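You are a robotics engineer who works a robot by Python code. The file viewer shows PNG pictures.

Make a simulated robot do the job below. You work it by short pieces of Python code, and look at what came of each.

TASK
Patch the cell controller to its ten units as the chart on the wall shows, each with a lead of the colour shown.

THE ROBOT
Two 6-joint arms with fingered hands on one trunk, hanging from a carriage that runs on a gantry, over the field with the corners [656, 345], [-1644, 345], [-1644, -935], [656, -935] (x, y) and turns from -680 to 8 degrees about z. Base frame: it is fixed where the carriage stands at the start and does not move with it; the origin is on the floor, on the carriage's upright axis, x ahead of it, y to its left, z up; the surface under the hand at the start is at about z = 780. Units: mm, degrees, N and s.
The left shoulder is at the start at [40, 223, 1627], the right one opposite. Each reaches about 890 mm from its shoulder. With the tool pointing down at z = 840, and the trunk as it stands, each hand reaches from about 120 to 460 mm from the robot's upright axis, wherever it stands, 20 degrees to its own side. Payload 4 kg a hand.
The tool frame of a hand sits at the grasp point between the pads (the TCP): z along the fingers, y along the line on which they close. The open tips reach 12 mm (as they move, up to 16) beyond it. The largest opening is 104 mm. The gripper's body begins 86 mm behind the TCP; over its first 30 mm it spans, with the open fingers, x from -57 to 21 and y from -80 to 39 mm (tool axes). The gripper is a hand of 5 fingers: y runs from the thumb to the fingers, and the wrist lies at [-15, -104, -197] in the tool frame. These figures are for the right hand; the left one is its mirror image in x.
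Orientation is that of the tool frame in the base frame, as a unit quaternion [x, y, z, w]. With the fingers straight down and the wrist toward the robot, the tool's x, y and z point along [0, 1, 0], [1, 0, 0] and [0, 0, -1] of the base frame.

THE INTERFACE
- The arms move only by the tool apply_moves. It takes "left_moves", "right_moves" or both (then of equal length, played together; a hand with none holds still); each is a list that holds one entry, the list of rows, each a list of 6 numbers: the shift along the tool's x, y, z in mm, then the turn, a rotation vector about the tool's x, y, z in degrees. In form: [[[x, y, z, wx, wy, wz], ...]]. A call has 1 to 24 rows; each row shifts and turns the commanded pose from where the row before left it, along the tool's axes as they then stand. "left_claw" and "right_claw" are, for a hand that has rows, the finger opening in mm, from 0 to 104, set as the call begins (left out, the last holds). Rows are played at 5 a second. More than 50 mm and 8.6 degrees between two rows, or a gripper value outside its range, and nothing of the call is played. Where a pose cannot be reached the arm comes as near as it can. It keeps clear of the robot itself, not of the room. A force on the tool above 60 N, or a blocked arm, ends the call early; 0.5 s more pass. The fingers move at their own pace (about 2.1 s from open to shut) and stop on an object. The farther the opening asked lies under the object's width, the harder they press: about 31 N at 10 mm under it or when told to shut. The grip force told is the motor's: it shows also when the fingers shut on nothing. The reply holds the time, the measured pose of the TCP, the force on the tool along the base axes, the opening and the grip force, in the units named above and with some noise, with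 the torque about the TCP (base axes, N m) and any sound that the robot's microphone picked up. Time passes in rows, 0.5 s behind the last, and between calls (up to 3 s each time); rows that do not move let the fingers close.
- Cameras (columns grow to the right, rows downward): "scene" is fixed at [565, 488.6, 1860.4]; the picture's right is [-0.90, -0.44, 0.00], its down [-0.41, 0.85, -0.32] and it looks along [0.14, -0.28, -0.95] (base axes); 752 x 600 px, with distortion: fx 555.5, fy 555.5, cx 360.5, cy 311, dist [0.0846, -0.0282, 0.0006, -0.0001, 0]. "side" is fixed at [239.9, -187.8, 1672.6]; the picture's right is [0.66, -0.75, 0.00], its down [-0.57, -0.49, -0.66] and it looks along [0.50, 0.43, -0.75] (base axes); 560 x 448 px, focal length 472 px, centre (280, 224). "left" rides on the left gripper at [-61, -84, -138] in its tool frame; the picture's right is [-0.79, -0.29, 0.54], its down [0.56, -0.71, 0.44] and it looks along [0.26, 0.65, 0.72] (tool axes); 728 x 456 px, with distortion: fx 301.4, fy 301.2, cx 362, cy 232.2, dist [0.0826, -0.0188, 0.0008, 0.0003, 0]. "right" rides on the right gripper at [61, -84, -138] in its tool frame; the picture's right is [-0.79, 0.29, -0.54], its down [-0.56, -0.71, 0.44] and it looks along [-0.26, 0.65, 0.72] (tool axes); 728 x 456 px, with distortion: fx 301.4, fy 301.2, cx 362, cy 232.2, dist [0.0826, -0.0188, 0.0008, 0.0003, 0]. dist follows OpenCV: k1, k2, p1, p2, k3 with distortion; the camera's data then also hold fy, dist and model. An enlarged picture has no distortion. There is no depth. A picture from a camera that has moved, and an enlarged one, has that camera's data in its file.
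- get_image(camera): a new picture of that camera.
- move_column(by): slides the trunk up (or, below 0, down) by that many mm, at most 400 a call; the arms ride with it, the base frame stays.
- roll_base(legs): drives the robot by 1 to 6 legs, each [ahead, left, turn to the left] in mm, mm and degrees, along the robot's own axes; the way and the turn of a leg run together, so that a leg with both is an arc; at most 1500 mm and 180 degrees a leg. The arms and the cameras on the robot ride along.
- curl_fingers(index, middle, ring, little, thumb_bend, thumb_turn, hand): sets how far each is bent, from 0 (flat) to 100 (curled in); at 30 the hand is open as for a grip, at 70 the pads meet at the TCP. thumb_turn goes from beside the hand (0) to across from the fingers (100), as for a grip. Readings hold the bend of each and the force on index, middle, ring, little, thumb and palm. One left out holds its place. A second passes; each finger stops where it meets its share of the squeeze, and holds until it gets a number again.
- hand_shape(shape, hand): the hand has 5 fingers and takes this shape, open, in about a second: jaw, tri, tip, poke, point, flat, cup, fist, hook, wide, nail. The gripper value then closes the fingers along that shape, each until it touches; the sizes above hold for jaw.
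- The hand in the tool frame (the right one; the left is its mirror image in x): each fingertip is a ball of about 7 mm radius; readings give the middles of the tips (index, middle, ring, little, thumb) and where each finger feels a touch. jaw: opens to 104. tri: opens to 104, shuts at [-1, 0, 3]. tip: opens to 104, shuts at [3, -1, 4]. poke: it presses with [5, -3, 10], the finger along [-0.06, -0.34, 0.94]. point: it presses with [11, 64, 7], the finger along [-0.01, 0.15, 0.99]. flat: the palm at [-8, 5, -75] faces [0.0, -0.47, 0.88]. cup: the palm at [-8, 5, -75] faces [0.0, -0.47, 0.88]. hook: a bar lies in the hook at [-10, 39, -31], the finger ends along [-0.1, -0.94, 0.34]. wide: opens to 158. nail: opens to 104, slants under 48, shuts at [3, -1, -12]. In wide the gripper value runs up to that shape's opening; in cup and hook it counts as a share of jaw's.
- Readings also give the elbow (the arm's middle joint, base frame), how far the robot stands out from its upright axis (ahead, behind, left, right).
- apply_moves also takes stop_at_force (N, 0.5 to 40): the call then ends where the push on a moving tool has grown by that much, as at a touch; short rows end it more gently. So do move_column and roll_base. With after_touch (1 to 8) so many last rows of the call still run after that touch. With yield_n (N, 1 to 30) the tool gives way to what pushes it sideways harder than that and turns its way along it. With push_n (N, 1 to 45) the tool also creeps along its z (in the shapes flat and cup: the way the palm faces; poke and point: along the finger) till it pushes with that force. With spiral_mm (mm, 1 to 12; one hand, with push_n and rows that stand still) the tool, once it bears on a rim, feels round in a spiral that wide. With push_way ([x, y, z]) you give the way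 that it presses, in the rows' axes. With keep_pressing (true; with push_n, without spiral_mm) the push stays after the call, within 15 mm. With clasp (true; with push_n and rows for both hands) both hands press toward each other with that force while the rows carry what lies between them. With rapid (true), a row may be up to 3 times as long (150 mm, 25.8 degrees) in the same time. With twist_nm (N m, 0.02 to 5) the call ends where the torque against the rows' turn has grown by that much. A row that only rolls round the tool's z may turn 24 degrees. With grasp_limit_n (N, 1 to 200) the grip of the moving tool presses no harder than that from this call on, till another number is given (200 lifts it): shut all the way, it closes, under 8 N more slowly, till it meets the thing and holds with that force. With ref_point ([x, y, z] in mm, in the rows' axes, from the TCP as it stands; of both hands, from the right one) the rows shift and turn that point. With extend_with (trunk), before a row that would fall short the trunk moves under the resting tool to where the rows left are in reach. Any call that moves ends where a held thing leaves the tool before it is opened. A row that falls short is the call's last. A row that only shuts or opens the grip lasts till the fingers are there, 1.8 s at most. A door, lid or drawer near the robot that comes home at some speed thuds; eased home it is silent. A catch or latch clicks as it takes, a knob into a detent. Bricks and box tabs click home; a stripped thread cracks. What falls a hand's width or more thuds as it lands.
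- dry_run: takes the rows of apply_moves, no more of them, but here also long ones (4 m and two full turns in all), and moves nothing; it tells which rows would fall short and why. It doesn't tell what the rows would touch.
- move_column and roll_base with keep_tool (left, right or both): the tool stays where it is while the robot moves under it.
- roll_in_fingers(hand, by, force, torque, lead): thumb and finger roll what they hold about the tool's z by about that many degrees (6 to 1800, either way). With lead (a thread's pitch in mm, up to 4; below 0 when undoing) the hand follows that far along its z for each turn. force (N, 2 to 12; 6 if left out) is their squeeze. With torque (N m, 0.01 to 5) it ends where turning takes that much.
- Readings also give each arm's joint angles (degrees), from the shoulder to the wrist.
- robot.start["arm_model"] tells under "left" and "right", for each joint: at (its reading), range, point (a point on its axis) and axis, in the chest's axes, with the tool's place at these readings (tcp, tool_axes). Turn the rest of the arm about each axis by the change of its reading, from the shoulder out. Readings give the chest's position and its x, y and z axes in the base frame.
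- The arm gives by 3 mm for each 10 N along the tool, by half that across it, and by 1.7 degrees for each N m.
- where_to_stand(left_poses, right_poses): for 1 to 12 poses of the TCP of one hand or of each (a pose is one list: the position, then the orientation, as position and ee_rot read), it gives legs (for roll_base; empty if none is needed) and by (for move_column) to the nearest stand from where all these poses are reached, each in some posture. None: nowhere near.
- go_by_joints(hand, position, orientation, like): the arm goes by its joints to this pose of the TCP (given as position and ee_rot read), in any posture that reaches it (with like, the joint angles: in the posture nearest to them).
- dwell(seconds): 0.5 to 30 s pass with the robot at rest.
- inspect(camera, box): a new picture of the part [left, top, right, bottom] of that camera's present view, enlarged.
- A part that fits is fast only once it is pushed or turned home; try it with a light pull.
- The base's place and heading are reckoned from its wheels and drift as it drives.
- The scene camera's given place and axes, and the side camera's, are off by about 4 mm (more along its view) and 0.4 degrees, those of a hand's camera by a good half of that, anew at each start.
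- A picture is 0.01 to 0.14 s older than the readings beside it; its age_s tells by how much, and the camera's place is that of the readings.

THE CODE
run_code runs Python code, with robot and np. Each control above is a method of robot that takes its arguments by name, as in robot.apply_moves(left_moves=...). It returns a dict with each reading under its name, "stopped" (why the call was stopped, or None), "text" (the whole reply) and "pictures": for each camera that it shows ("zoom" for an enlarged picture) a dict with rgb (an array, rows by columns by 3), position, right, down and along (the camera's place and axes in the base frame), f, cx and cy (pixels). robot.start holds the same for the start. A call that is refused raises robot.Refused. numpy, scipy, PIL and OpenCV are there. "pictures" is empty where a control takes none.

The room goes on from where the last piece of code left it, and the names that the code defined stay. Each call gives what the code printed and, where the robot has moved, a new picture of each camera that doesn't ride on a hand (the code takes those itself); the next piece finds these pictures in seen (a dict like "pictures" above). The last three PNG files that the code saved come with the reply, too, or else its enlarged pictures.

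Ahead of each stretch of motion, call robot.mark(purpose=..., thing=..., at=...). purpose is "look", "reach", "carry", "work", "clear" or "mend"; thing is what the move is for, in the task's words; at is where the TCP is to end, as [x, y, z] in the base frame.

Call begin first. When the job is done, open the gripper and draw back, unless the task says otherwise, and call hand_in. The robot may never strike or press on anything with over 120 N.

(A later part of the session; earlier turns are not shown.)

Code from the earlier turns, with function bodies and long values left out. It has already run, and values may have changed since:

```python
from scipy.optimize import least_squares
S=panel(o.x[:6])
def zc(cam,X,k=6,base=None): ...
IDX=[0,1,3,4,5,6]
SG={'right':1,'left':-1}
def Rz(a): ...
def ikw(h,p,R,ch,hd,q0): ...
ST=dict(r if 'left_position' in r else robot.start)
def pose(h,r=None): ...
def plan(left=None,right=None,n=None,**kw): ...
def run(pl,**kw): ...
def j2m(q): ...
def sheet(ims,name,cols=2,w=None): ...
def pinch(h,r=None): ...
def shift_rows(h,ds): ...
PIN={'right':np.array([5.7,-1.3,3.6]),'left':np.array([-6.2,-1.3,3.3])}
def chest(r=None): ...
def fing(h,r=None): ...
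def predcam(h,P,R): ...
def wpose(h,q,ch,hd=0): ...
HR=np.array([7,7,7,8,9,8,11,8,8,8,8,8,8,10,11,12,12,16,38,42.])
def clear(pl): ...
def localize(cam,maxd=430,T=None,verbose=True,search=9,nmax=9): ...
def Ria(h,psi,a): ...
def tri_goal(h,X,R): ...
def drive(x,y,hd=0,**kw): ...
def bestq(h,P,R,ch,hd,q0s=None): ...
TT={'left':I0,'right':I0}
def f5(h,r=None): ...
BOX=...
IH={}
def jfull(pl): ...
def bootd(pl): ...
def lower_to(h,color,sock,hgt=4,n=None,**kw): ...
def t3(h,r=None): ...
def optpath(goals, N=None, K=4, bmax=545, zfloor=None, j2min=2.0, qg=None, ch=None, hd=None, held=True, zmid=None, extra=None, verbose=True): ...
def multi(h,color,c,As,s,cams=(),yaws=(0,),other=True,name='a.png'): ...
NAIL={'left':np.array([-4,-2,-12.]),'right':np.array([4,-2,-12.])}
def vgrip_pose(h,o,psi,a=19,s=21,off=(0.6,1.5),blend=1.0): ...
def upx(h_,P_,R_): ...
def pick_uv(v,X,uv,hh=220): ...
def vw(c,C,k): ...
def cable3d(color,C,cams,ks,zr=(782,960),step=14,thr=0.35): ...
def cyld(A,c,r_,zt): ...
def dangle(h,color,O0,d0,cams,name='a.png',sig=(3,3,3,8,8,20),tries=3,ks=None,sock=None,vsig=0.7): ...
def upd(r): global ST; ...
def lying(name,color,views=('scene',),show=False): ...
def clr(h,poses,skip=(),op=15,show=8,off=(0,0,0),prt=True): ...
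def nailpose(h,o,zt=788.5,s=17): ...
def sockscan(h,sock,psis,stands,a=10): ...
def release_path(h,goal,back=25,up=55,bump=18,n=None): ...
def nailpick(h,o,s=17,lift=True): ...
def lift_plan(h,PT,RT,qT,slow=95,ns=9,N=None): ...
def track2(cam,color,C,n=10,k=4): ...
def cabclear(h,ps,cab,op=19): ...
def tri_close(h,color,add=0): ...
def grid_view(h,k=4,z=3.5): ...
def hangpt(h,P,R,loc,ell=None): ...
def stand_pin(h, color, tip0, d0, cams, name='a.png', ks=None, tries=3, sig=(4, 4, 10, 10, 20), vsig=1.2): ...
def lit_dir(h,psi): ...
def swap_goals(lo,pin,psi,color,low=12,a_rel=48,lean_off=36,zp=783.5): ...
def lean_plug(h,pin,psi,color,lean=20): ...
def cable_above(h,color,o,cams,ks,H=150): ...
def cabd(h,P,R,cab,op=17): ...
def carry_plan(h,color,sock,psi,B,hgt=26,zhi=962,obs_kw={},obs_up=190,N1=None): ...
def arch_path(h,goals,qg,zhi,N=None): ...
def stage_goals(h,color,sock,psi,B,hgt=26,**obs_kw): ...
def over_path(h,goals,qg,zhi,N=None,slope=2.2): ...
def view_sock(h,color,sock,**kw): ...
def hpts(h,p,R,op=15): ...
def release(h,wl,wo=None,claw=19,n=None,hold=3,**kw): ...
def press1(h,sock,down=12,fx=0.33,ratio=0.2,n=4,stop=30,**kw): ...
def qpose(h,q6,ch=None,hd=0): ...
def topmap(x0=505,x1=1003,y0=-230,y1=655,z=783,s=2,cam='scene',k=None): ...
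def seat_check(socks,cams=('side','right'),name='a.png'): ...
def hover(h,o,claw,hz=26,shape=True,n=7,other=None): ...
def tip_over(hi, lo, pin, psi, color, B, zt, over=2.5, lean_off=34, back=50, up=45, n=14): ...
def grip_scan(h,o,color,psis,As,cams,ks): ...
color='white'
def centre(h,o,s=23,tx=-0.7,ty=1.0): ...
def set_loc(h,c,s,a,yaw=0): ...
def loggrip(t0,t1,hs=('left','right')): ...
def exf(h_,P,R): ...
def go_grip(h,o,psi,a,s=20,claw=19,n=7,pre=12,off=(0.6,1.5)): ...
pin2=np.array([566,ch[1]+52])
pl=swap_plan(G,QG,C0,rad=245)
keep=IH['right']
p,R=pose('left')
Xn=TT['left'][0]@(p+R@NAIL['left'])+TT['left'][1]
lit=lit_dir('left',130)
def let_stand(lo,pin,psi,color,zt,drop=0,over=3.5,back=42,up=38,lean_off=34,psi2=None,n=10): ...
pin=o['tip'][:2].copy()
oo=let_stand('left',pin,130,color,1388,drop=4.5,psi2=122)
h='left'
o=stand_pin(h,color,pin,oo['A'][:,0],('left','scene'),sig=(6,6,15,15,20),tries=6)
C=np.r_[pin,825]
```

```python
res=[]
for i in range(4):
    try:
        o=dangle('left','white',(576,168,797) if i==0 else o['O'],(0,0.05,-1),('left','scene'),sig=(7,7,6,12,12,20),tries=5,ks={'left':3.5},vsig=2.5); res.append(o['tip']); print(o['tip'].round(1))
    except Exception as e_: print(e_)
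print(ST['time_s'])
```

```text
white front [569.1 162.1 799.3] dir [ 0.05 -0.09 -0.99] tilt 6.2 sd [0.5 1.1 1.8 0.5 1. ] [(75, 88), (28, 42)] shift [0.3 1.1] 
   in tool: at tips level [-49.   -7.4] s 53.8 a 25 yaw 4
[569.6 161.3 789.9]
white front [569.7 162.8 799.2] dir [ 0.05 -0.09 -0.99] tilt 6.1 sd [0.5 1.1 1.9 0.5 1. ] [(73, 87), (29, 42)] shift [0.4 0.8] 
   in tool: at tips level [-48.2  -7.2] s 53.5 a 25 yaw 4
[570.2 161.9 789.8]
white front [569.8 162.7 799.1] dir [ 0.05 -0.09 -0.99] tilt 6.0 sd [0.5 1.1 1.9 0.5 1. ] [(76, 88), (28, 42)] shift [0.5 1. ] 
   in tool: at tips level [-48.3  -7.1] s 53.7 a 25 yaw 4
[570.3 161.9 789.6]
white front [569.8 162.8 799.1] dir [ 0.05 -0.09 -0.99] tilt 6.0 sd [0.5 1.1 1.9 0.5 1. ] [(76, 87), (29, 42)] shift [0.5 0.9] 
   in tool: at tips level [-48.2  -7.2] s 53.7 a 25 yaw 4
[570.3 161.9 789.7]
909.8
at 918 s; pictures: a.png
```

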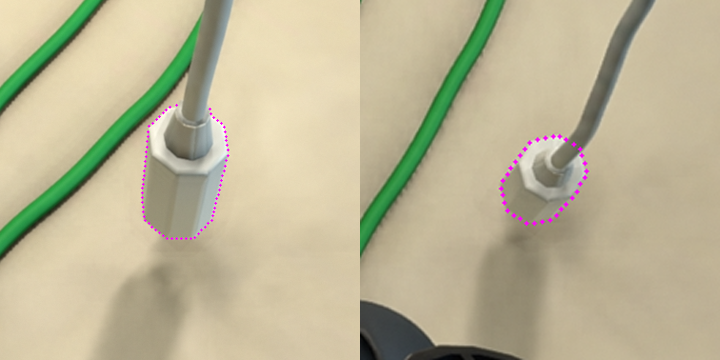

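```python
print(hangpt('right',pinch('right'),pose('right')[1],IH['right']['loc']))
lit=lit_dir('left',112); pin=o['tip'][:2].copy()
rows=[[0,0,-3.5],[0,0,-4],[0,0,-2.8]]+[lit*f*32+[0,0,-0.5] for f in (0.12,0.2,0.22,0.2,0.16,0.1)]
pl={'right':[(pose('right')[0]+d,pose('right')[1]) for d in np.cumsum(rows,0)]}; jfull(pl)
robot.mark(purpose='carry',thing='white lead: stand the other plug upright',at=[float(v) for v in pl['right'][-1][0]])
r=run(pl,left_claw=24); f5('right')
o=stand_pin(h,color,pin,-(lit*0.33+[0,0,0.94]),('left','scene'),sig=(5,5,15,15,20),tries=6)
C=np.r_[pin,825]; sheet(o['ov']+[vw(h,C,2)['rgb'],vw('scene',C,6)['rgb']],'a.png',2)
```

```text
[ 581.68  176.12 1388.5 ]
  right 9 rows; end q [  42.  -19.   82.  114.  -93. -112.] j2 margin 1.0 err 0.0 min|q6| 91 max joint step 1 row max 7 mm 0.0 deg
  right t 920.4 w 7.4 ff [3.5, 3.0, 0.0, 0.0, 4.8, 0.0] F [0.2, -0.1, 0.0] grip pt [ 603.   251.4 1369.7] []
white pin at [569.8 162.9 780.3] dir [ 0.04 -0.2  -0.98] tilt 12 sd [0.2 0.3 0.4 0.4] [(72, 81), (25, 37)] shift [0.  0.4 0.3]
   in tool: at tips level [-39.7 -12.2] s 59.9 a 19 yaw 6
at 922 s; pictures: scene, side, a.png
```

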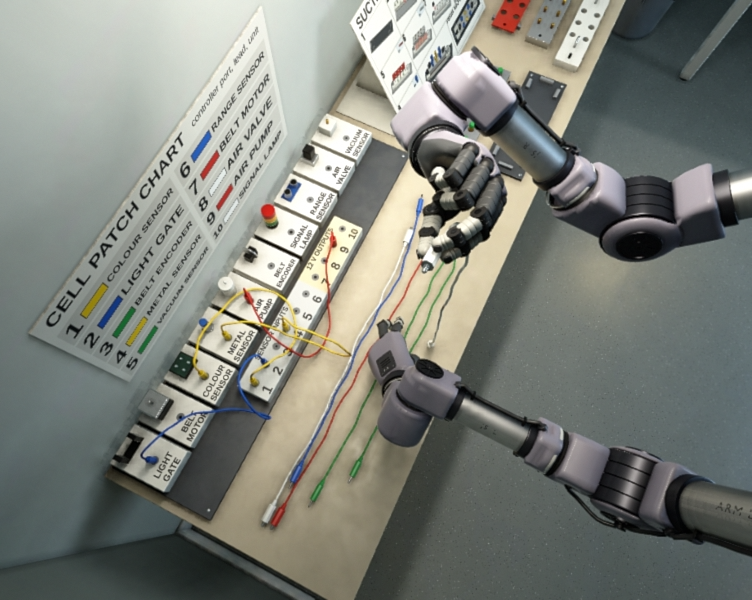

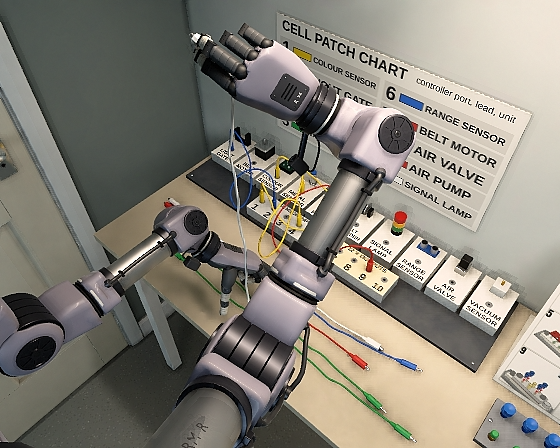

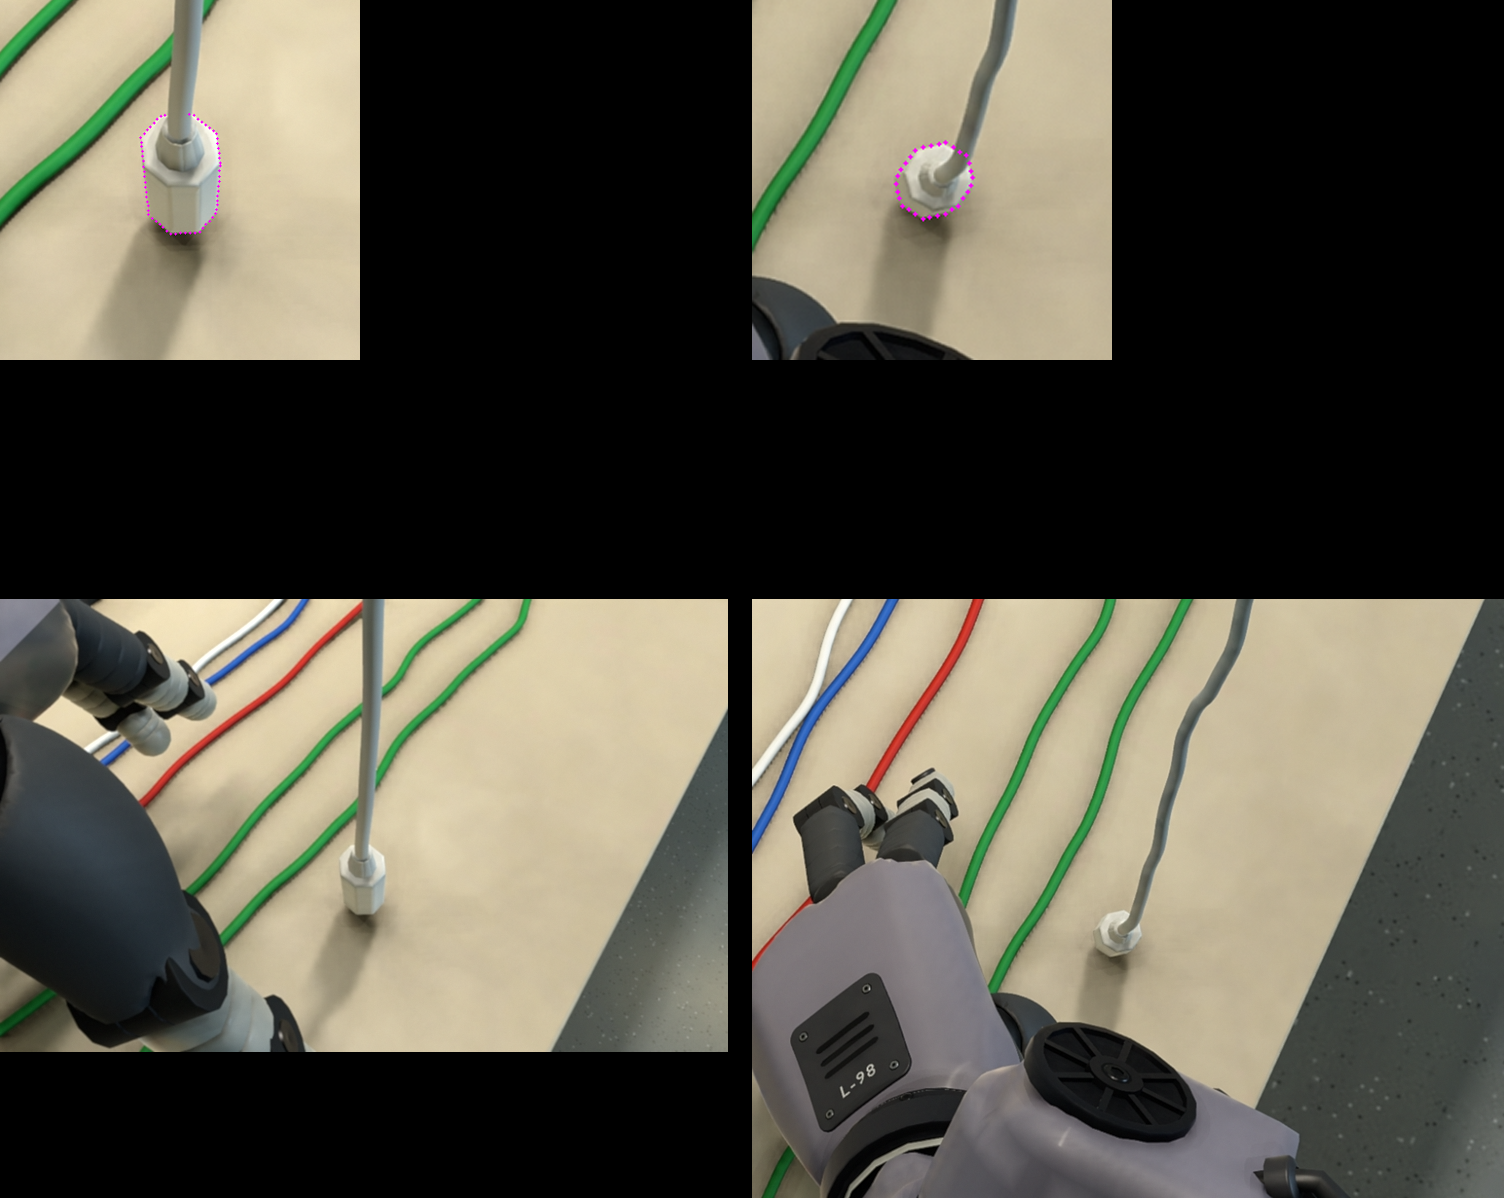

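```python
oo=lean_plug(h,o['tip'][:2],100,color); P,R,u=vgrip_pose(h,oo,108,a=9,s=20,off=(0.6,1.5)); Pp=P-u*24-oo['A'][:,0]*20
pl=plan(left=[(Pp,R)],right=[(pinch('right')+[0,0,-4],pose('right')[1])],n=5); jfull(pl)
robot.mark(purpose='reach',thing='standing plug of the white lead',at=[float(v) for v in P])
r=run(pl,left_claw=24); f5('right'); f5('left'); TT[h]=localize(h,T=TT[h]) or TT[h]
o=stand_pin(h,color,o['tip'][:2],oo['A'][:,0],('left','scene'),sig=(3,3,10,10,20),tries=4)
grip_scan(h,o,color,(100,110,120),(6,10,14),('scene','left','side'),(4,2,3))
sheet(o['ov'],'a.png',4)
```

```text
left 5 rows; end q [  1.  -6.  88.  35. -58. -19.] j2 margin 5.8 err 0.0 min|q6| 58 max joint step 3 row max 5 mm 3.8 deg
  right 5 rows; end q [  42.  -19.   81.  114.  -93. -112.] j2 margin 1.0 err 0.0 min|q6| 93 max joint step 0 row max 1 mm 0.0 deg
  right t 923.1 w 7.3 ff [3.5, 3.0, 0.0, 0.0, 4.8, 0.0] F [0.1, 0.0, -0.2] grip pt [ 602.1  250.8 1366.6] []
  left t 923.1 w 31.8 ff [0.0, 0.0, 0.0, 0.0, 0.1, 0.1] F [0.3, -0.8, 0.2] grip pt [578.5 200.9 816.4] []
left 11 marks, residual med 0.06 max 0.14 panel-odom at pinch [-0.42  0.82  1.16] rot [ 0.08  0.18 -0.09]
white pin at [570.1 163.4 780.5] dir [ 0.02 -0.2  -0.98] tilt 11 sd [0.3 0.2 0.4 0.3] [(65, 87), (22, 37)] shift [0.2 1.1 0.5]
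   in tool: at tips level [-31.   -0.7] s 44.7 a 19 yaw 1
cable [[569, 173, 829], [569, 173, 838], [572, 183, 1099]]
100  | a6 iMCP 7 palm(19,8) j-8 e0 table/ttip 25 | a10 iMCP 9 palm(25,8) j-6 e0 table/ttip 25 | a14 iMCP 12 palm(32,8) j-3 e0 table/ttip 26
110  | a6 iMCP 6 palm(18,10) j-5 e0 table/ttip 24 | a10 iMCP 7 palm(24,10) j-2 e0 table/ttip 25 | a14 iMCP 10 palm(31,10) j-0 e0 table/ttip 25
120  | a6 iMCP 4 palm(17,11) j-2 e0 table/ttip 23 | a10 iMCP 6 palm(23,12) j1 e0 table/ttip 24 | a14 iMCP 9 palm(29,12) j3 e0 table/ttip 24
at 924 s; pictures: scene, side, a.png
```

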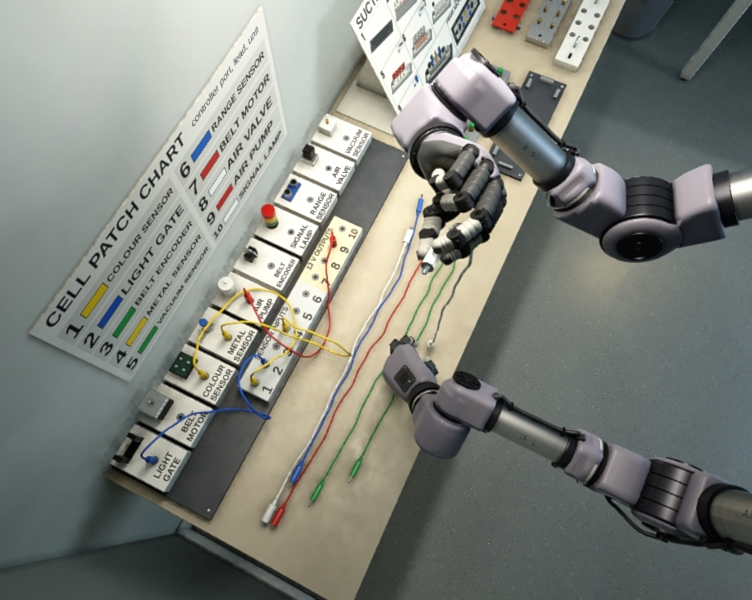

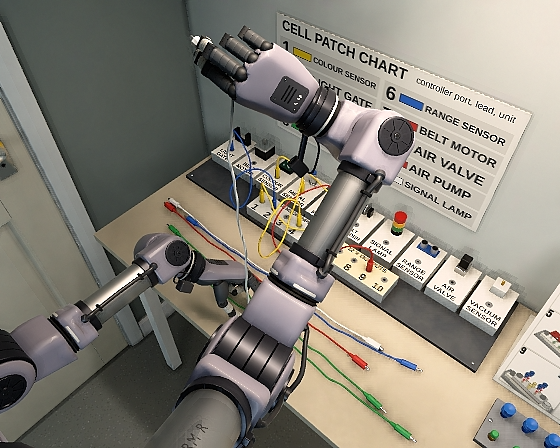

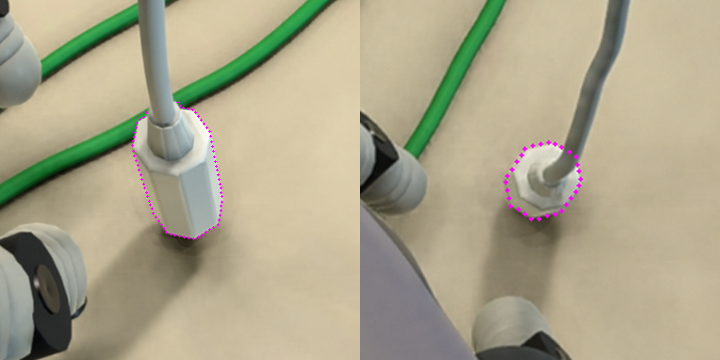

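```python
go_grip(h,o,125,13,claw=21,n=6)
TT[h]=localize(h,T=TT[h]) or TT[h]
o=stand_pin(h,color,o['tip'][:2],o['A'][:,0],('left','scene'),sig=(2,2,6,6,20))
C=o['O']-o['A'][:,0]*20; sheet(o['ov']+[vw('scene',C,10)['rgb']],'a.png',3)
```

```text
left 6 rows; end q [  3.  -8.  85.  37. -62. -39.] j2 margin 3.1 err 0.0 min|q6| 59 max joint step 5 row max 13 mm 4.3 deg
   left clear: >12
  left t 925.3 w 21.1 ff [0.1, 0.0, 0.0, 0.0, 0.0, 0.1] F [0.4, -0.5, 0.5] grip pt [570.7 171.  809.2] []
left only 2 marks
white pin at [569.7 164.1 780.3] dir [ 0.07 -0.25 -0.97] tilt 15 sd [0.4 0.2 0.7 0.3] [(63, 96), (1, 37)] shift [ 0.   1.  -0.2]
   in tool: at tips level [ 0.5 -2.7] s 21.8 a 12 yaw 2
at 927 s; pictures: scene, side
```

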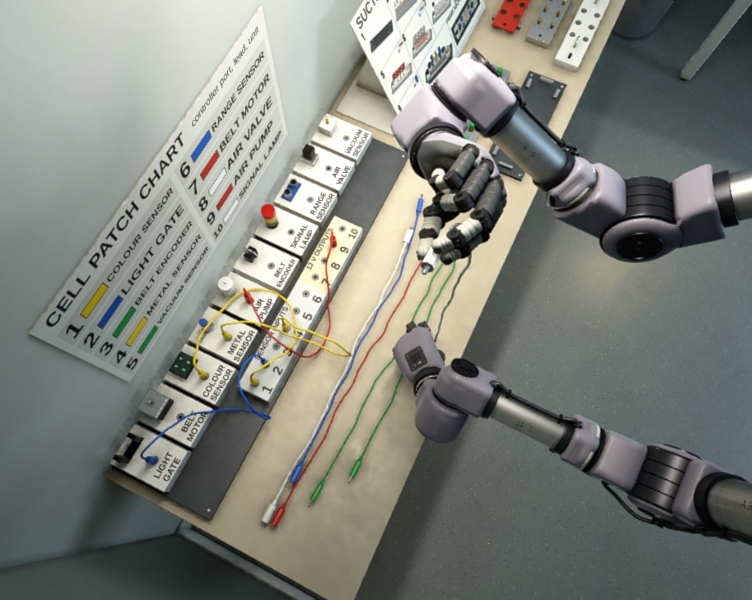

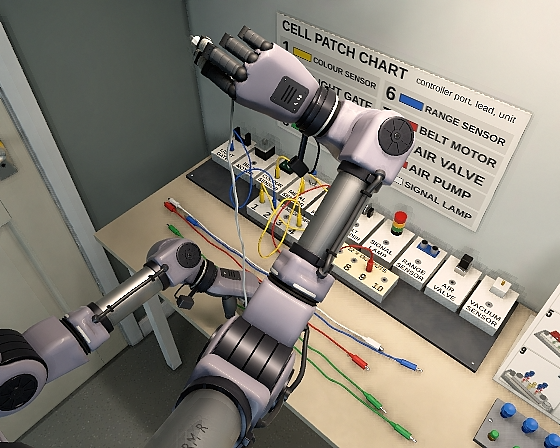

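```python
o=stand_pin(h,color,o['tip'][:2],o['A'][:,0],('left',),sig=(2,2,6,6,20),name='c.png'); t3(h)
```

```text
white pin at [569.4 164.4 780.4] dir [ 0.07 -0.24 -0.97] tilt 15 sd [0.3 0.2 0.6 0.4] [(68, 95)] shift [0.1]
   in tool: at tips level [ 0.5 -3. ] s 21.7 a 12 yaw 2
   tips [[-6.9, 17.7, 3.6], [9.6, 17.5, 4.8], [0.1, -18.1, 3.5]] touch [None, None, None] tq [-0.01, 0.03, 0.02]
at 927 s; pictures: c.png
```

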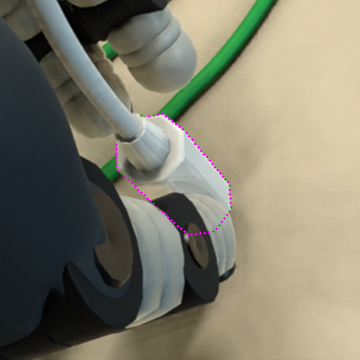

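```python
centre(h,o,s=20,tx=-1.5,ty=0.8)
o=stand_pin(h,color,o['tip'][:2],o['A'][:,0],('left',),sig=(2,2,6,6,20),name='c.png')
if abs(o['c'][0]-1.5)<1.3 and abs(o['c'][1]-0.8)<2.2:
    tri_close(h,color)
    o2=stand_pin(h,color,o['tip'][:2],o['A'][:,0],('left',),sig=(2,2,6,6,20))
```

```text
shift in tool [-0.7 -3.7  1.6]
white pin at [569.2 165.1 780.3] dir [ 0.05 -0.23 -0.97] tilt 13 sd [0.4 0.2 0.8 0.4] [(51, 99)] shift [0.]
   in tool: at tips level [2.7 2. ] s 19.7 a 12 yaw 0
  left t 928.9 w 6.6 ff [3.3, 6.0, 0.1, 0.0, 8.0, 0.0] F [-0.8, 0.2, -0.5] grip pt [565.9 171.8 807.2] []
   tips [[-5.7, 9.7, 4.8], [9.4, 8.7, 3.6], [-1.4, -11.1, 2.5]] touch [[-3.3, 8.3, 4.3], [6.1, 6.5, 7.5], [-2.0, -5.2, 2.5]] tq [0.0, -0.02, -0.02]
white pin at [568.1 163.  780.4] dir [-0.01 -0.26 -0.96] tilt 15 sd [0.4 0.2 0.8 0.3] [(47, 101)] shift [0.1]
   in tool: at tips level [2.2 3. ] s 20.1 a 9 yaw -1
at 929 s; pictures: scene, side, c.png, a.png
```

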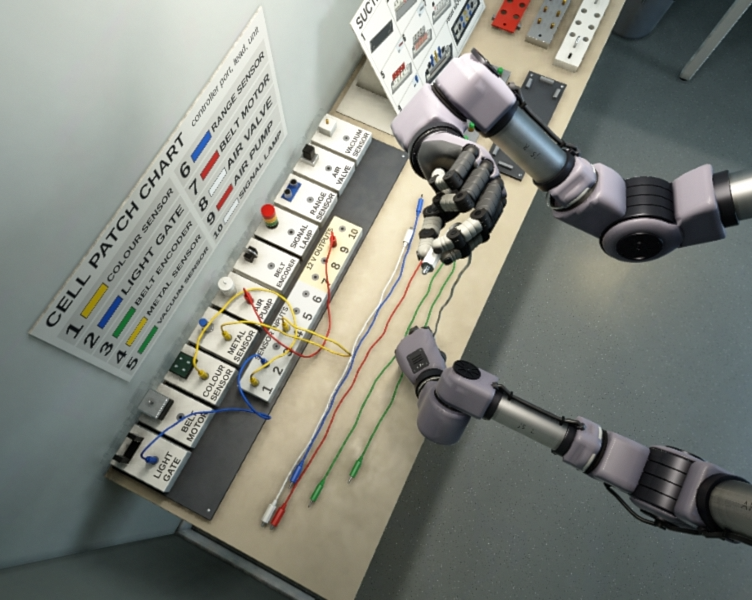

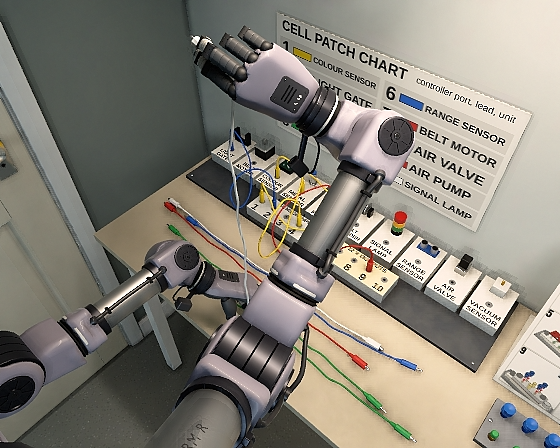

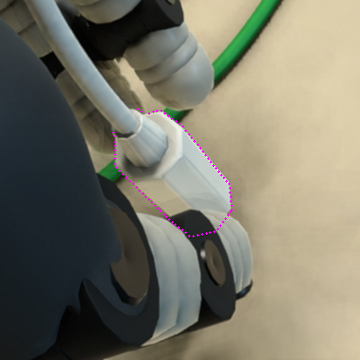

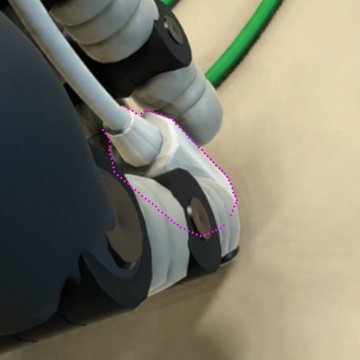

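```python
set_loc('left',(1.5,1.2),20,10); HOLD={'left','right'}
def sockscan(h,sock,psis,stands,a=10,s=19):
    for psi in psis:
        R=Ria(h,psi,a); P=tri_goal(h,S[sock]+[0,0,s],R); c=min(clr(h,[(P-R@PIN[h]+[0,0,dz],R) for dz in (0,15,40)],op=op,prt=False,skip=(sock,'units','ctrl')) for op in (10,14)); s_=''
        for st in stands:
            ch=np.array([st[0],st[1],1392.5]); q,e,m=bestq(h,P,R,ch,0); q2=ikw(h,P+[0,0,60]-R@PIN[h],R,ch,0,q)[0]; s_+=' (%d,%d):%s'%(st[0],st[1],'j%.0f/e%.0f/w%.0f'%(min(j2m(q),j2m(q2)),q[3],q[5]) if e<0.5 else 'x')
        print(h,sock,psi,'%s/%s %.0f'%(c[1],c[2],c[0]),s_)
sockscan('left','SIGNAL LAMP',(40,50,60,70,90,120,150),[(330,-150),(330,-220),(330,-290),(370,-220),(290,-220)])
sockscan('right','p10',(90,105,120),[(213,160),(250,160),(290,160),(250,200)])
```

```text
left SIGNAL LAMP 40 cLAMP/iDIP 6  (330,-150):j-1/e61/w-53 (330,-220):j8/e63/w-53 (330,-290):j16/e62/w-51 (370,-220):j7/e73/w-55 (290,-220):j10/e50/w-49
left SIGNAL LAMP 50 cLAMP/iDIP 0  (330,-150):j1/e65/w-50 (330,-220):j10/e66/w-50 (330,-290):j18/e65/w-48 (370,-220):j9/e76/w-52 (290,-220):j12/e54/w-46
left SIGNAL LAMP 60 cLAMP/iPIP -5  (330,-150):j3/e68/w-48 (330,-220):j12/e69/w-48 (330,-290):j20/e67/w-46 (370,-220):j12/e79/w-50 (290,-220):j14/e57/w-44
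left SIGNAL LAMP 70 cLAMP/iPIP -9  (330,-150):j5/e71/w-47 (330,-220):j14/e71/w-48 (330,-290):j23/e68/w-46 (370,-220):j15/e80/w-50 (290,-220):j16/e59/w-44
left SIGNAL LAMP 90 cLAMP/iPIP -9  (330,-150):j11/e72/w-51 (330,-220):j20/e71/w-51 (330,-290):j28/e66/w-50 (370,-220):j20/e81/w-53 (290,-220):j22/e58/w-47
left SIGNAL LAMP 120 cLAMP/mPIP -8  (330,-150):j20/e64/w-63 (330,-220):j28/e58/w-63 (330,-290):j37/e46/w-62 (370,-220):j27/e72/w-65 (290,-220):j31/e37/w-57
left SIGNAL LAMP 150 cLAMP/lPIP -8  (330,-150):j27/e33/w-73 (330,-220):x (330,-290):x (370,-220):j33/e48/w-80 (290,-220):x
right p10 90 p9/ttip 20  (213,160):j-1/e62/w-45 (250,160):j-4/e72/w-49 (290,160):j-6/e82/w-51 (250,200):j2/e74/w-50
right p10 105 p9/itip 17  (213,160):j4/e61/w-51 (250,160):j1/e72/w-55 (290,160):j-1/e82/w-57 (250,200):j6/e73/w-56
right p10 120 p9/itip 14  (213,160):j9/e56/w-57 (250,160):j5/e69/w-61 (290,160):j3/e79/w-64 (250,200):j11/e69/w-62
at 929 s; pictures: none, as the robot has not moved
```

```python
B=(315,-205); sock='SIGNAL LAMP'; h='left'
def easel_pen(P,R,h_='right'):
    A=hpts(h_,P-R@PIN[h_],R,12); a,b=BOX['easel']; return max(40-(np.linalg.norm(np.maximum(np.maximum(np.array(a)-A,A-np.array(b)),0),axis=-1)-HR).min(),0)/4
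G,QG,chB=stage_goals('left',color,sock,38,B,hgt=30,extra=easel_pen,ysep=190)
ch,hd=chest(); dB=chB-ch; print(dB)
clr('left',[(G['left'][0]-G['left'][1]@PIN['left']-[0,0,z],G['left'][1]) for z in (0,20,39)],op=11,show=15); clr('right',[(G['right'][0]-G['right'][1]@PIN['right'],G['right'][1])],op=11,show=60)
gl=(G['left'][0]-dB+[0,0,75],G['left'][1]); print(gl[0], G['right'][0]-dB)
c=predcam('left',*G['left']); print('left cam',c['position'])
```

```text
left SIGNAL LAMP [928.  76. 883.] [ 21  -6  67 -35 -59  66] e0 j6 seated [ 22  -5  56 -38 -51  73] e0 j8
observer right [ -8.  -9. 105.  63. -44. -44.] pinch [ 801. -238.  949.] cam [ 657. -306. 1012.] wrist [ 698. -370.  994.] uv [170. 276.] dist 501 pin dir [ 0.55  0.27 -0.79] cost 85.6
[ 205.6 -311.7    0. ]
   left clear: cLAMP/iDIP 7 @1, units/itip 15 @2
   right clear: easel/iMCP -11 @0
[722.24 387.98 958.22] [595.8   73.55 948.96]
left cam [ 896.15  -11.4  1030.37]
at 929 s; pictures: none, as the robot has not moved
```

```python
B=(300,-190)
G,QG,chB=stage_goals('left',color,sock,38,B,hgt=30,xmax=690,ysep=150,dmin=450,zmin=985)
dB=chB-ch; clr('right',[(G['right'][0]-G['right'][1]@PIN['right'],G['right'][1])],op=11,show=90)
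gl=(G['left'][0]-dB+[0,0,75],G['left'][1]); gr=(G['right'][0]-dB,G['right'][1]); print(gl[0],gr[0])
pl=optpath({'left':gl,'right':(gr[0]+[0,0,230],gr[1])},qg=QG,zmid={'left':950,'right':1200}); jfull(pl); clear(pl); bootd(pl); clr('left',pl['left'],op=11)
print([(p+R@PIN['right']).round(0).astype(int).tolist() for p,R in pl['right']][::2]); print([(p+R@PIN['left']).round(0).astype(int).tolist() for p,R in pl['left']][::2])
```

```text
left SIGNAL LAMP [928.  76. 883.] [ 24  -7  62 -37 -58  69] e0 j6 seated [ 25  -6  51 -41 -50  76] e0 j8
observer right [-15.  -8. 124.  41. -70.  21.] pinch [ 691. -246.  985.] cam [ 621. -338. 1112.] wrist [ 624. -390. 1054.] uv [259. 221.] dist 583 pin dir [-0.11  0.54 -0.83] cost 2.3
   right clear: easel/iPIP 14 @0
[737.24 372.98 958.22] [500.52  50.45 984.66]
  left 22 rows; end q [ 25.  -8.  75. -35. -70.  60.] j2 margin 2.0 err 0.0 min|q6| 62 max joint step 6 row max 21 mm 4.2 deg
  right 22 rows; end q [  12.  -19.  144.   29. -114.   45.] j2 margin -8.0 err 26.3 min|q6| 69 max joint step 9 row max 17 mm 7.5 deg
  left lowest 809 lowest over panel 9999 max x 771 y 150..442
  right lowest 1179 lowest over panel 9999 max x 722 y -172..254
  hands apart 187; pinch distance max 546
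  boot to boot [525, 500, 476, 455, 436, 420, 407, 396, 389, 385, 383, 385, 389, 396, 405, 416, 427, 437, 446, 453, 469, 483]
   left clear: >8
[[597, 246, 1356], [588, 221, 1338], [577, 193, 1321], [567, 170, 1306], [559, 149, 1292], [552, 132, 1280], [543, 116, 1267], [532, 98, 1254], [520, 78, 1239], [516, 66, 1225], [511, 56, 1215]]
[[565, 172, 818], [584, 193, 848], [601, 214, 877], [618, 234, 902], [636, 254, 924], [653, 275, 942], [670, 295, 953], [686, 314, 958], [702, 332, 960], [717, 349, 960], [733, 368, 958]]
at 929 s; pictures: none, as the robot has not moved
```

```python
sockscan('left','p10',(105,120,135,150),[(213,-40),(213,-70),(213,-100),(240,-70),(240,-100)])
sockscan('right','SIGNAL LAMP',(30,38,45),[(300,345),(320,345),(280,345)],a=7)
for B in ((220,-60),(220,-90)):
    G,QG,chB=stage_goals('left',color,'p10',128,B,hgt=30,xmax=745,ysep=170,zmin=950)
    clr('right',[(G['right'][0]-G['right'][1]@PIN['right'],G['right'][1])],op=11,show=90)
```

```text
left p10 105 p9/rDIP 1  (213,-40):j-3/e57/w-47 (213,-70):j0/e59/w-49 (213,-100):j4/e61/w-51 (240,-70):j-3/e68/w-52 (240,-100):j1/e69/w-54
left p10 120 p9/rDIP 7  (213,-40):j2/e53/w-53 (213,-70):j5/e55/w-55 (213,-100):j9/e56/w-57 (240,-70):j2/e64/w-59 (240,-100):j6/e65/w-60
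left p10 135 p9/rDIP 14  (213,-40):j7/e42/w-59 (213,-70):j10/e44/w-61 (213,-100):j13/e45/w-62 (240,-70):j7/e57/w-65 (240,-100):j11/e57/w-67
left p10 150 p9/tIP 12  (213,-40):x (213,-70):x (213,-100):x (240,-70):j11/e43/w-70 (240,-100):j15/e43/w-72
right SIGNAL LAMP 30 cLAMP/iDIP 10  (300,345):j5/e44/w-57 (320,345):j3/e52/w-59 (280,345):j7/e35/w-55
right SIGNAL LAMP 38 cLAMP/iDIP 6  (300,345):j5/e49/w-54 (320,345):j3/e56/w-55 (280,345):j7/e41/w-51
right SIGNAL LAMP 45 cLAMP/iDIP 2  (300,345):j5/e52/w-51 (320,345):j3/e59/w-52 (280,345):j7/e45/w-48
left p10 [826.  25. 883.] [ 30  -9  63  23 -66 -36] e0 j7 seated [ 33  -8  51  26 -58 -41] e0 j8
observer right [ -6.  -8. 104.  49. -36. -31.] pinch [ 746. -140.  950.] cam [ 594. -176. 1022.] wrist [ 622. -247. 1006.] uv [193. 315.] dist 361 pin dir [ 0.55  0.13 -0.82] cost 1.2
   right clear: easel/lMCP 7 @0
left p10 [826.  25. 883.] [ 30  -6  64  26 -68 -37] e0 j10 seated [ 32  -5  52  29 -59 -42] e0 j11
observer right [ -3.  -9. 101.  54. -41. -29.] pinch [ 746. -140.  950.] cam [ 603. -198. 1026.] wrist [ 635. -264. 1000.] uv [225. 322.] dist 370 pin dir [ 0.48  0.27 -0.83] cost 1.2
   right clear: easel/lMCP -3 @0
at 929 s; pictures: none, as the robot has not moved
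```

```python
B=(222,-55); sock='p10'; h='left'
G,QG,chB=stage_goals('left',color,'p10',132,B,hgt=30,xmax=718,ysep=165,zmin=950)
clr('right',[(G['right'][0]-G['right'][1]@PIN['right'],G['right'][1])],op=11,show=90)
dB=chB-ch; gl=(G['left'][0]-dB+[0,0,72],G['left'][1]); gr=(G['right'][0]-dB,G['right'][1]); print(gl[0],gr[0])
def exf(h_,P,R):
    if h_=='left': return np.array([max(min(955,810+np.linalg.norm((P-pinch('left'))[:2])*3)-P[2],0)/3])
    return np.zeros(1)
pl=optpath({'left':gl,'right':gr},qg=QG,zmid={'left':700,'right':950},extra=exf,K=5); jfull(pl); clear(pl); bootd(pl); clr('left',pl['left'],op=11)
print([(p+R@PIN['right']).round(0).astype(int).tolist() for p,R in pl['right']][::2]); print([(p+R@PIN['left']).round(0).astype(int).tolist() for p,R in pl['left']][::2])
```

```text
left p10 [826.  25. 883.] [ 32  -9  61  25 -68 -40] e0 j7 seated [ 34  -8  49  28 -59 -45] e0 j9
observer right [ -9.  -8. 108.  48. -38. -25.] pinch [ 719. -135.  950.] cam [ 573. -177. 1030.] wrist [ 599. -247. 1006.] uv [228. 307.] dist 380 pin dir [ 0.49  0.19 -0.85] cost 1.5
   right clear: easel/lMCP 30 @0
[712.92 186.76 954.76] [606.2   26.31 949.78]
  left 18 rows; end q [ 31. -10.  74.  22. -80. -34.] j2 margin 2.0 err 0.0 min|q6| 63 max joint step 5 row max 15 mm 1.8 deg
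  right 18 rows; end q [-10.  -8. 108.  48. -38. -25.] j2 margin 1.5 err 0.0 min|q6| 38 max joint step 7 row max 33 mm 7.2 deg
  left lowest 809 lowest over panel 9999 max x 784 y 143..366
  right lowest 937 lowest over panel 9999 max x 722 y -153..252
  hands apart 85; pinch distance max 537
  boot to boot [517, 475, 436, 398, 362, 328, 294, 261, 230, 201, 176, 160, 154, 157, 168, 184, 204, 216]
   left clear: >8
[[600, 245, 1346], [603, 215, 1294], [605, 191, 1250], [607, 168, 1207], [608, 145, 1165], [608, 120, 1119], [608, 94, 1072], [607, 66, 1021], [607, 35, 964]]
[[563, 166, 818], [570, 168, 847], [578, 171, 877], [588, 172, 906], [600, 175, 934], [619, 177, 958], [646, 180, 969], [677, 183, 966], [706, 186, 957]]
at 929 s; pictures: none, as the robot has not moved
```

```python
def mid_pose(h,X,q0,q1,f,ch,hd=0):
    qi=q0+(q1-q0)*f
    def fn(x):
        q=np.zeros(7); q[IDX]=x; P,R,_=wpose(h,q,ch,hd); return np.r_[(P-X)/2,(x-qi[IDX])*np.array([.03,.03,.03,.2,.2,.2]),max(3-j2m(q),0)*3]
    q=np.zeros(7); q[IDX]=least_squares(fn,qi[IDX]).x; return wpose(h,q,ch,hd)[:2],q
q0=np.array(ST['right_joint angles']); gm,qm=mid_pose('right',np.array([590,30,1255.]),q0,QG['right'],0.45,ch); print(gm[0],qm[IDX].round(0))
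gl1=(np.array([640,182,965.]),gl[1])
pl=optpath({'left':gl1,'right':gm},qg={'left':QG['left'],'right':qm},zmid={'left':700,'right':1240},extra=exf,K=5); jfull(pl); clear(pl); bootd(pl)
print([(p+R@PIN['right']).round(0).astype(int).tolist() for p,R in pl['right']][::2]); print([(p+R@PIN['left']).round(0).astype(int).tolist() for p,R in pl['left']][::2])
robot.mark(purpose='carry',thing='white plug to port 10',at=[float(v) for v in G['left'][0]])
r=run(pl); f5('left'); f5('right')
if not r['stopped']: r=drive(*B); f5('left'); f5('right')
```

```text
[ 590.04   30.04 1254.99] [ 15.  16. 134.  85. -69. -73.]
  left 9 rows; end q [ 19. -14.  95.  17. -88. -34.] j2 margin -2.6 err 0.0 min|q6| 64 max joint step 6 row max 25 mm 4.8 deg
  right 9 rows; end q [ 15.  16. 134.  85. -68. -73.] j2 margin 1.8 err 0.0 min|q6| 68 max joint step 10 row max 32 mm 7.1 deg
  left lowest 813 lowest over panel 9999 max x 711 y 144..366
  right lowest 1206 lowest over panel 9999 max x 716 y -218..245
  hands apart 212; pinch distance max 539
  boot to boot [518, 480, 445, 411, 381, 354, 336, 335, 337]
[[598, 238, 1353], [596, 182, 1326], [594, 126, 1301], [592, 72, 1275], [590, 30, 1255]]
[[564, 167, 822], [577, 171, 871], [593, 175, 918], [617, 180, 960], [640, 182, 965]]
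  !! left hand out of reach, approached as far as the arm can: row 8 (row 8: the arm would meet the robot's body; short by 16.0 mm and 5.0 degrees)
  left t 931.3 w 6.6 ff [3.5, 6.3, 0.0, 0.0, 7.9, 0.0] F [0.7, 0.0, 0.2] grip pt [621.1 183.7 953.6] []
  right t 931.3 w 7.2 ff [3.3, 2.7, 0.0, 0.1, 4.6, 0.1] F [-0.4, 0.0, -0.3] grip pt [ 595.7   43.8 1265.8] []
  left t 932.8 w 6.6 ff [3.5, 6.3, 0.1, 0.1, 8.0, 0.1] F [0.1, -0.5, 0.8] grip pt [736.7  14.2 954.7] []
  right t 932.8 w 7.2 ff [3.2, 2.7, 0.1, 0.0, 4.6, 0.0] F [0.2, 0.2, 0.0] grip pt [ 710.3 -124.5 1268. ] []
at 933 s; pictures: scene, side
```

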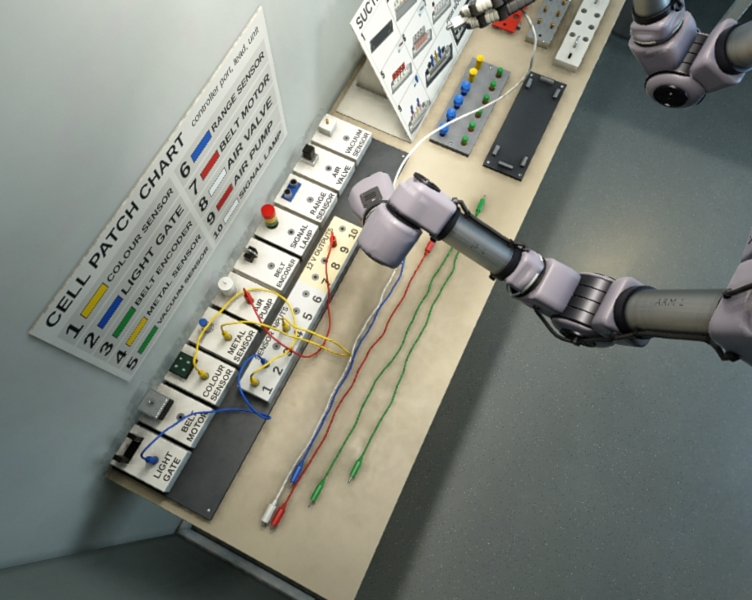

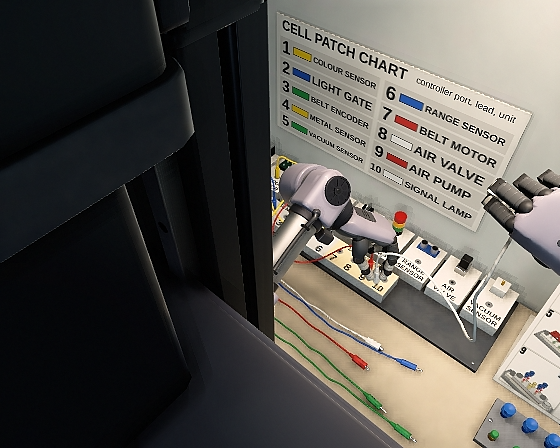

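```python
def jok(pl,lim_=0.0):
    ch,hd=chest(); ok=True
    for h_,ps in pl.items():
        q=np.array(ST[h_+'_joint angles']); j0=j2m(q)
        for p,R in ps:
            q,e,m=ikw(h_,p,R,ch,hd,q)
            if e>1.0 or j2m(q)<min(lim_,j0-0.5): ok=False
    if not ok: print('  ** path not reachable')
    return ok
TT['left']=localize('left',T=TT['left']) or TT['left']
G,QG,chB=stage_goals('left',color,'p10',132,chest()[0][:2],hgt=30,xmax=718,ysep=165,zmin=950)
pl=over_path('left',G,QG,950); jfull(pl); clear(pl); bootd(pl); clr('left',pl['left'],op=11,show=15); clr('right',pl['right'],op=11,show=40)
print([(p+R@PIN['left']).round(0).astype(int).tolist() for p,R in pl['left']][::2])
```

```text
left 10 marks, residual med 0.05 max 0.10 panel-odom at pinch [-0.89  0.62  2.64] rot [ 0.05  0.01 -0.07]
left p10 [826.  25. 880.] [ 31  -8  62  25 -68 -40] e0 j8 seated [ 34  -8  49  28 -60 -45] e0 j9
observer right [ -9.  -8. 109.  50. -39. -25.] pinch [ 719. -135.  950.] cam [ 574. -180. 1030.] wrist [ 601. -249. 1005.] uv [232. 308.] dist 381 pin dir [ 0.49  0.21 -0.85] cost 1.5
  left 14 rows; end q [ 31.  -8.  62.  25. -68. -40.] j2 margin 0.4 err 0.0 min|q6| 68 max joint step 3 row max 11 mm 0.8 deg
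  right 14 rows; end q [ -9.  -8. 108.  50. -39. -25.] j2 margin 2.8 err 0.0 min|q6| 39 max joint step 6 row max 25 mm 7.1 deg
  left lowest 873 lowest over panel 873 max x 898 y -22..193
  right lowest 937 lowest over panel 9999 max x 756 y -374..-100
  hands apart 170; pinch distance max 330
  boot to boot [328, 310, 294, 280, 268, 258, 251, 245, 240, 235, 231, 228, 226, 225]
   left clear: >15
   right clear: easel/lMCP 28 @13
[[736, 10, 957], [757, 14, 958], [779, 17, 955], [797, 20, 944], [808, 22, 926], [817, 24, 906], [824, 25, 885]]
at 934 s; pictures: 5535_zoom.png, 5536_zoom.png, 5537_zoom.png
```

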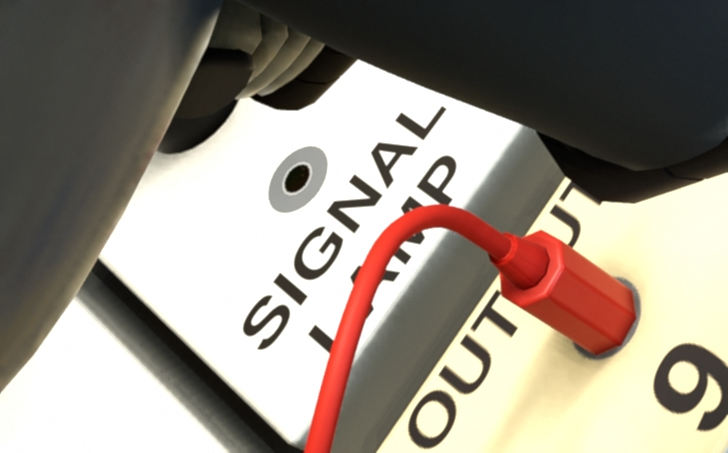

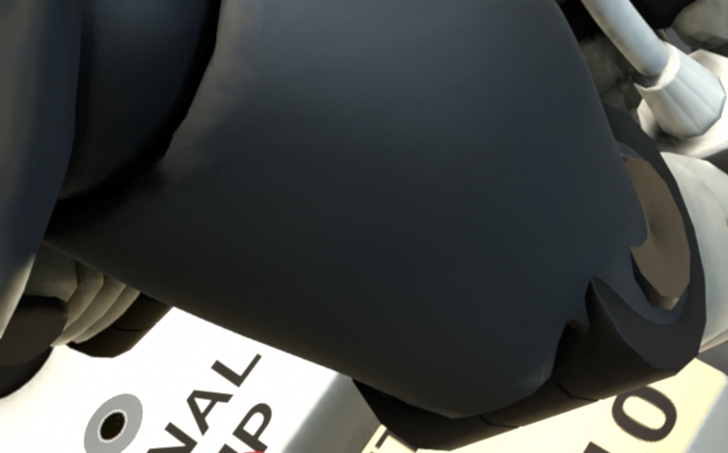

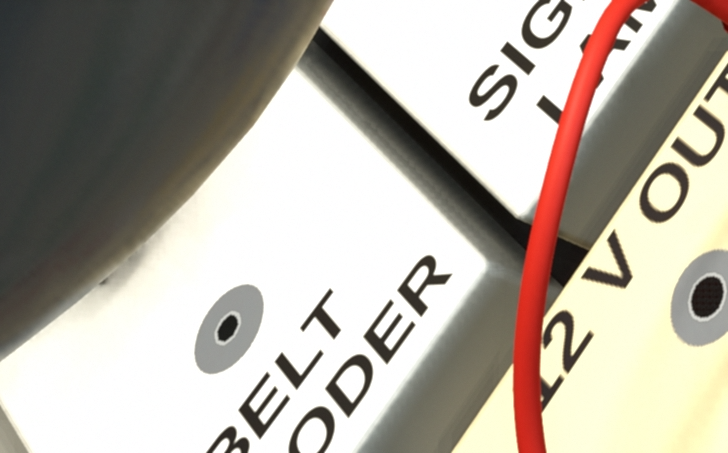

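```python
robot.mark(purpose='carry',thing='white plug to port 10',at=[float(v) for v in pl['left'][-1][0]])
if jok(pl): r=run(pl); f5('left'); f5('right')
for h_ in SG: TT[h_]=localize(h_,T=TT[h_]) or TT[h_]
o=multi('left',color,(1.5,1.2,3.5),(5,12),20,cams=('side',),yaws=(-5,5)); print(o['tip']-S[sock])
```

```text
left t 936.8 w 6.6 ff [3.5, 6.5, 0.0, 0.0, 7.9, 0.0] F [0.0, -0.5, 0.7] grip pt [831.9  32.2 878.6] []
  right t 936.8 w 6.9 ff [3.1, 2.6, 0.0, 0.0, 4.5, 0.1] F [-0.4, 0.0, -0.3] grip pt [ 721.4 -141.   943.5] []
right 6 marks, residual med 0.06 max 0.19 panel-odom at pinch [ 1.44 -0.14  0.94] rot [ 0.12 -0.05  0.14]
left 12 marks, residual med 0.03 max 0.13 panel-odom at pinch [-1.08 -0.6   2.88] rot [ 0.02 -0.01  0.01]
left x [-0.94 -0.39 -0.97  2.48 -1.56 -4.63 -0.42 -0.03  0.01] sd [0.66 0.39 0.14 1.46 0.34 0.21 0.48 0.43 0.58] [(45, 116), (68, 138), (26, 52)] 
   tip [832.03  30.58 853.17] dir [ 0.01 -0.01 -1.  ] tilt 0.8 in tool: O [ 5.97  0.45 22.04] d [ 0.18 -0.03  0.98]
   a=10 yaw -2 tips behind front [19.3 18.6 19.3] tips off axis [ 8.3 -8.4  2.8]
[ 0.04  1.26 31.2 ]
at 937 s; pictures: scene, side, a.png
```

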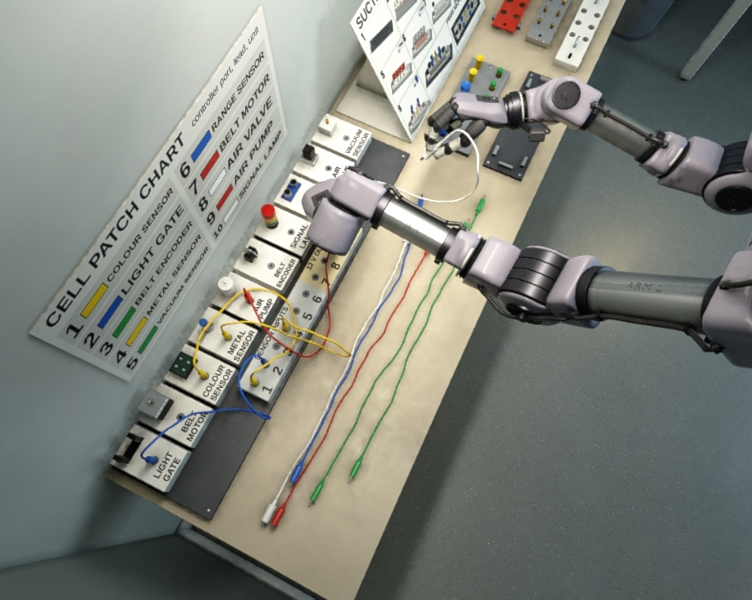

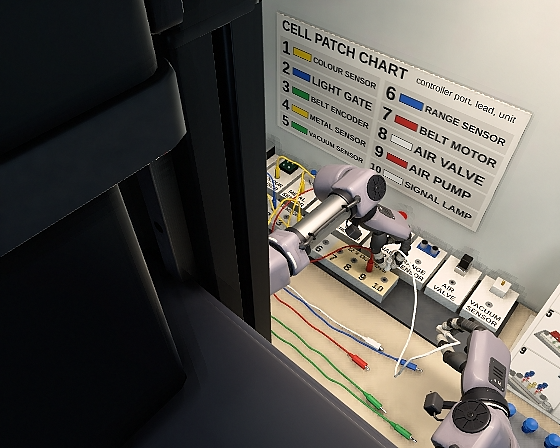

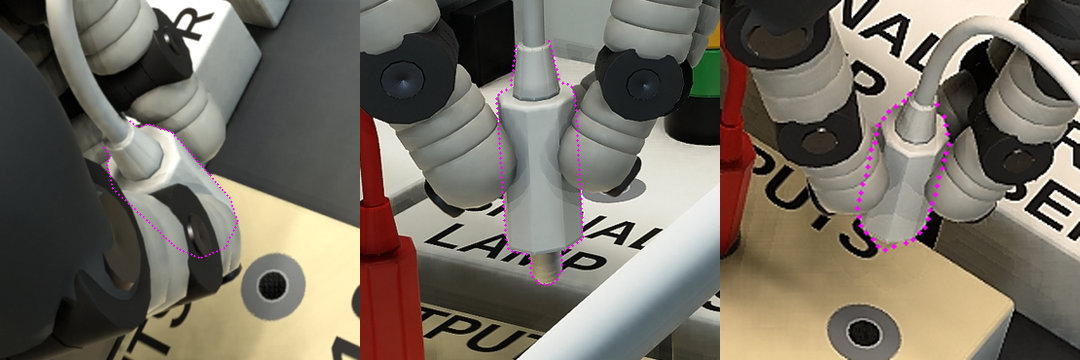

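```python
IH[h]['T']=TT[h]
e=lower_to(h,color,sock,4,side=True); f5(h)
```

```text
left clear: >6
  left t 938.3 w 6.6 ff 3.5 7.9 F [0.0, -0.6, -0.1] tips [[-5.7, 9.7, 4.8], [-0.3, -10.6, 3.3]]  I off(up-side,axial) [ 3.5 -0. ] T off(up-side,axial) [-1.1  0.2] pinch [824.1  25.9 853.4]  
   tracking [-1.5  0.8  0.2]
left 9 marks, residual med 0.03 max 0.10 panel-odom at pinch [-0.09 -0.9   1.41] rot [-0.06  0.16 -0.03]
right only 2 marks
left x [-1.48  0.91  1.22 -1.1  -0.15  0.15 -0.26  0.03  0.29] sd [0.5  0.35 0.14 1.43 0.27 0.19 0.4  0.35 0.48] [(53, 118), (74, 134), (30, 50)] 
   tip [830.73  28.34 826.41] dir [-0.01  0.   -1.  ] tilt 0.5 in tool: O [ 4.42  1.38 20.84] d [ 0.18 -0.03  0.98]
   pinch 17.8 behind the front; axis - pinch (base) [ 4.57  1.67 -0.02]
   tip - socket [-1.26 -0.98  4.44]
  left t 938.3 w 6.6 ff [3.5, 6.4, 0.0, 0.0, 7.9, 0.0] F [0.0, -0.6, -0.1] grip pt [830.2  31.4 851.7] []
at 938 s; pictures: scene, side, a.png
```

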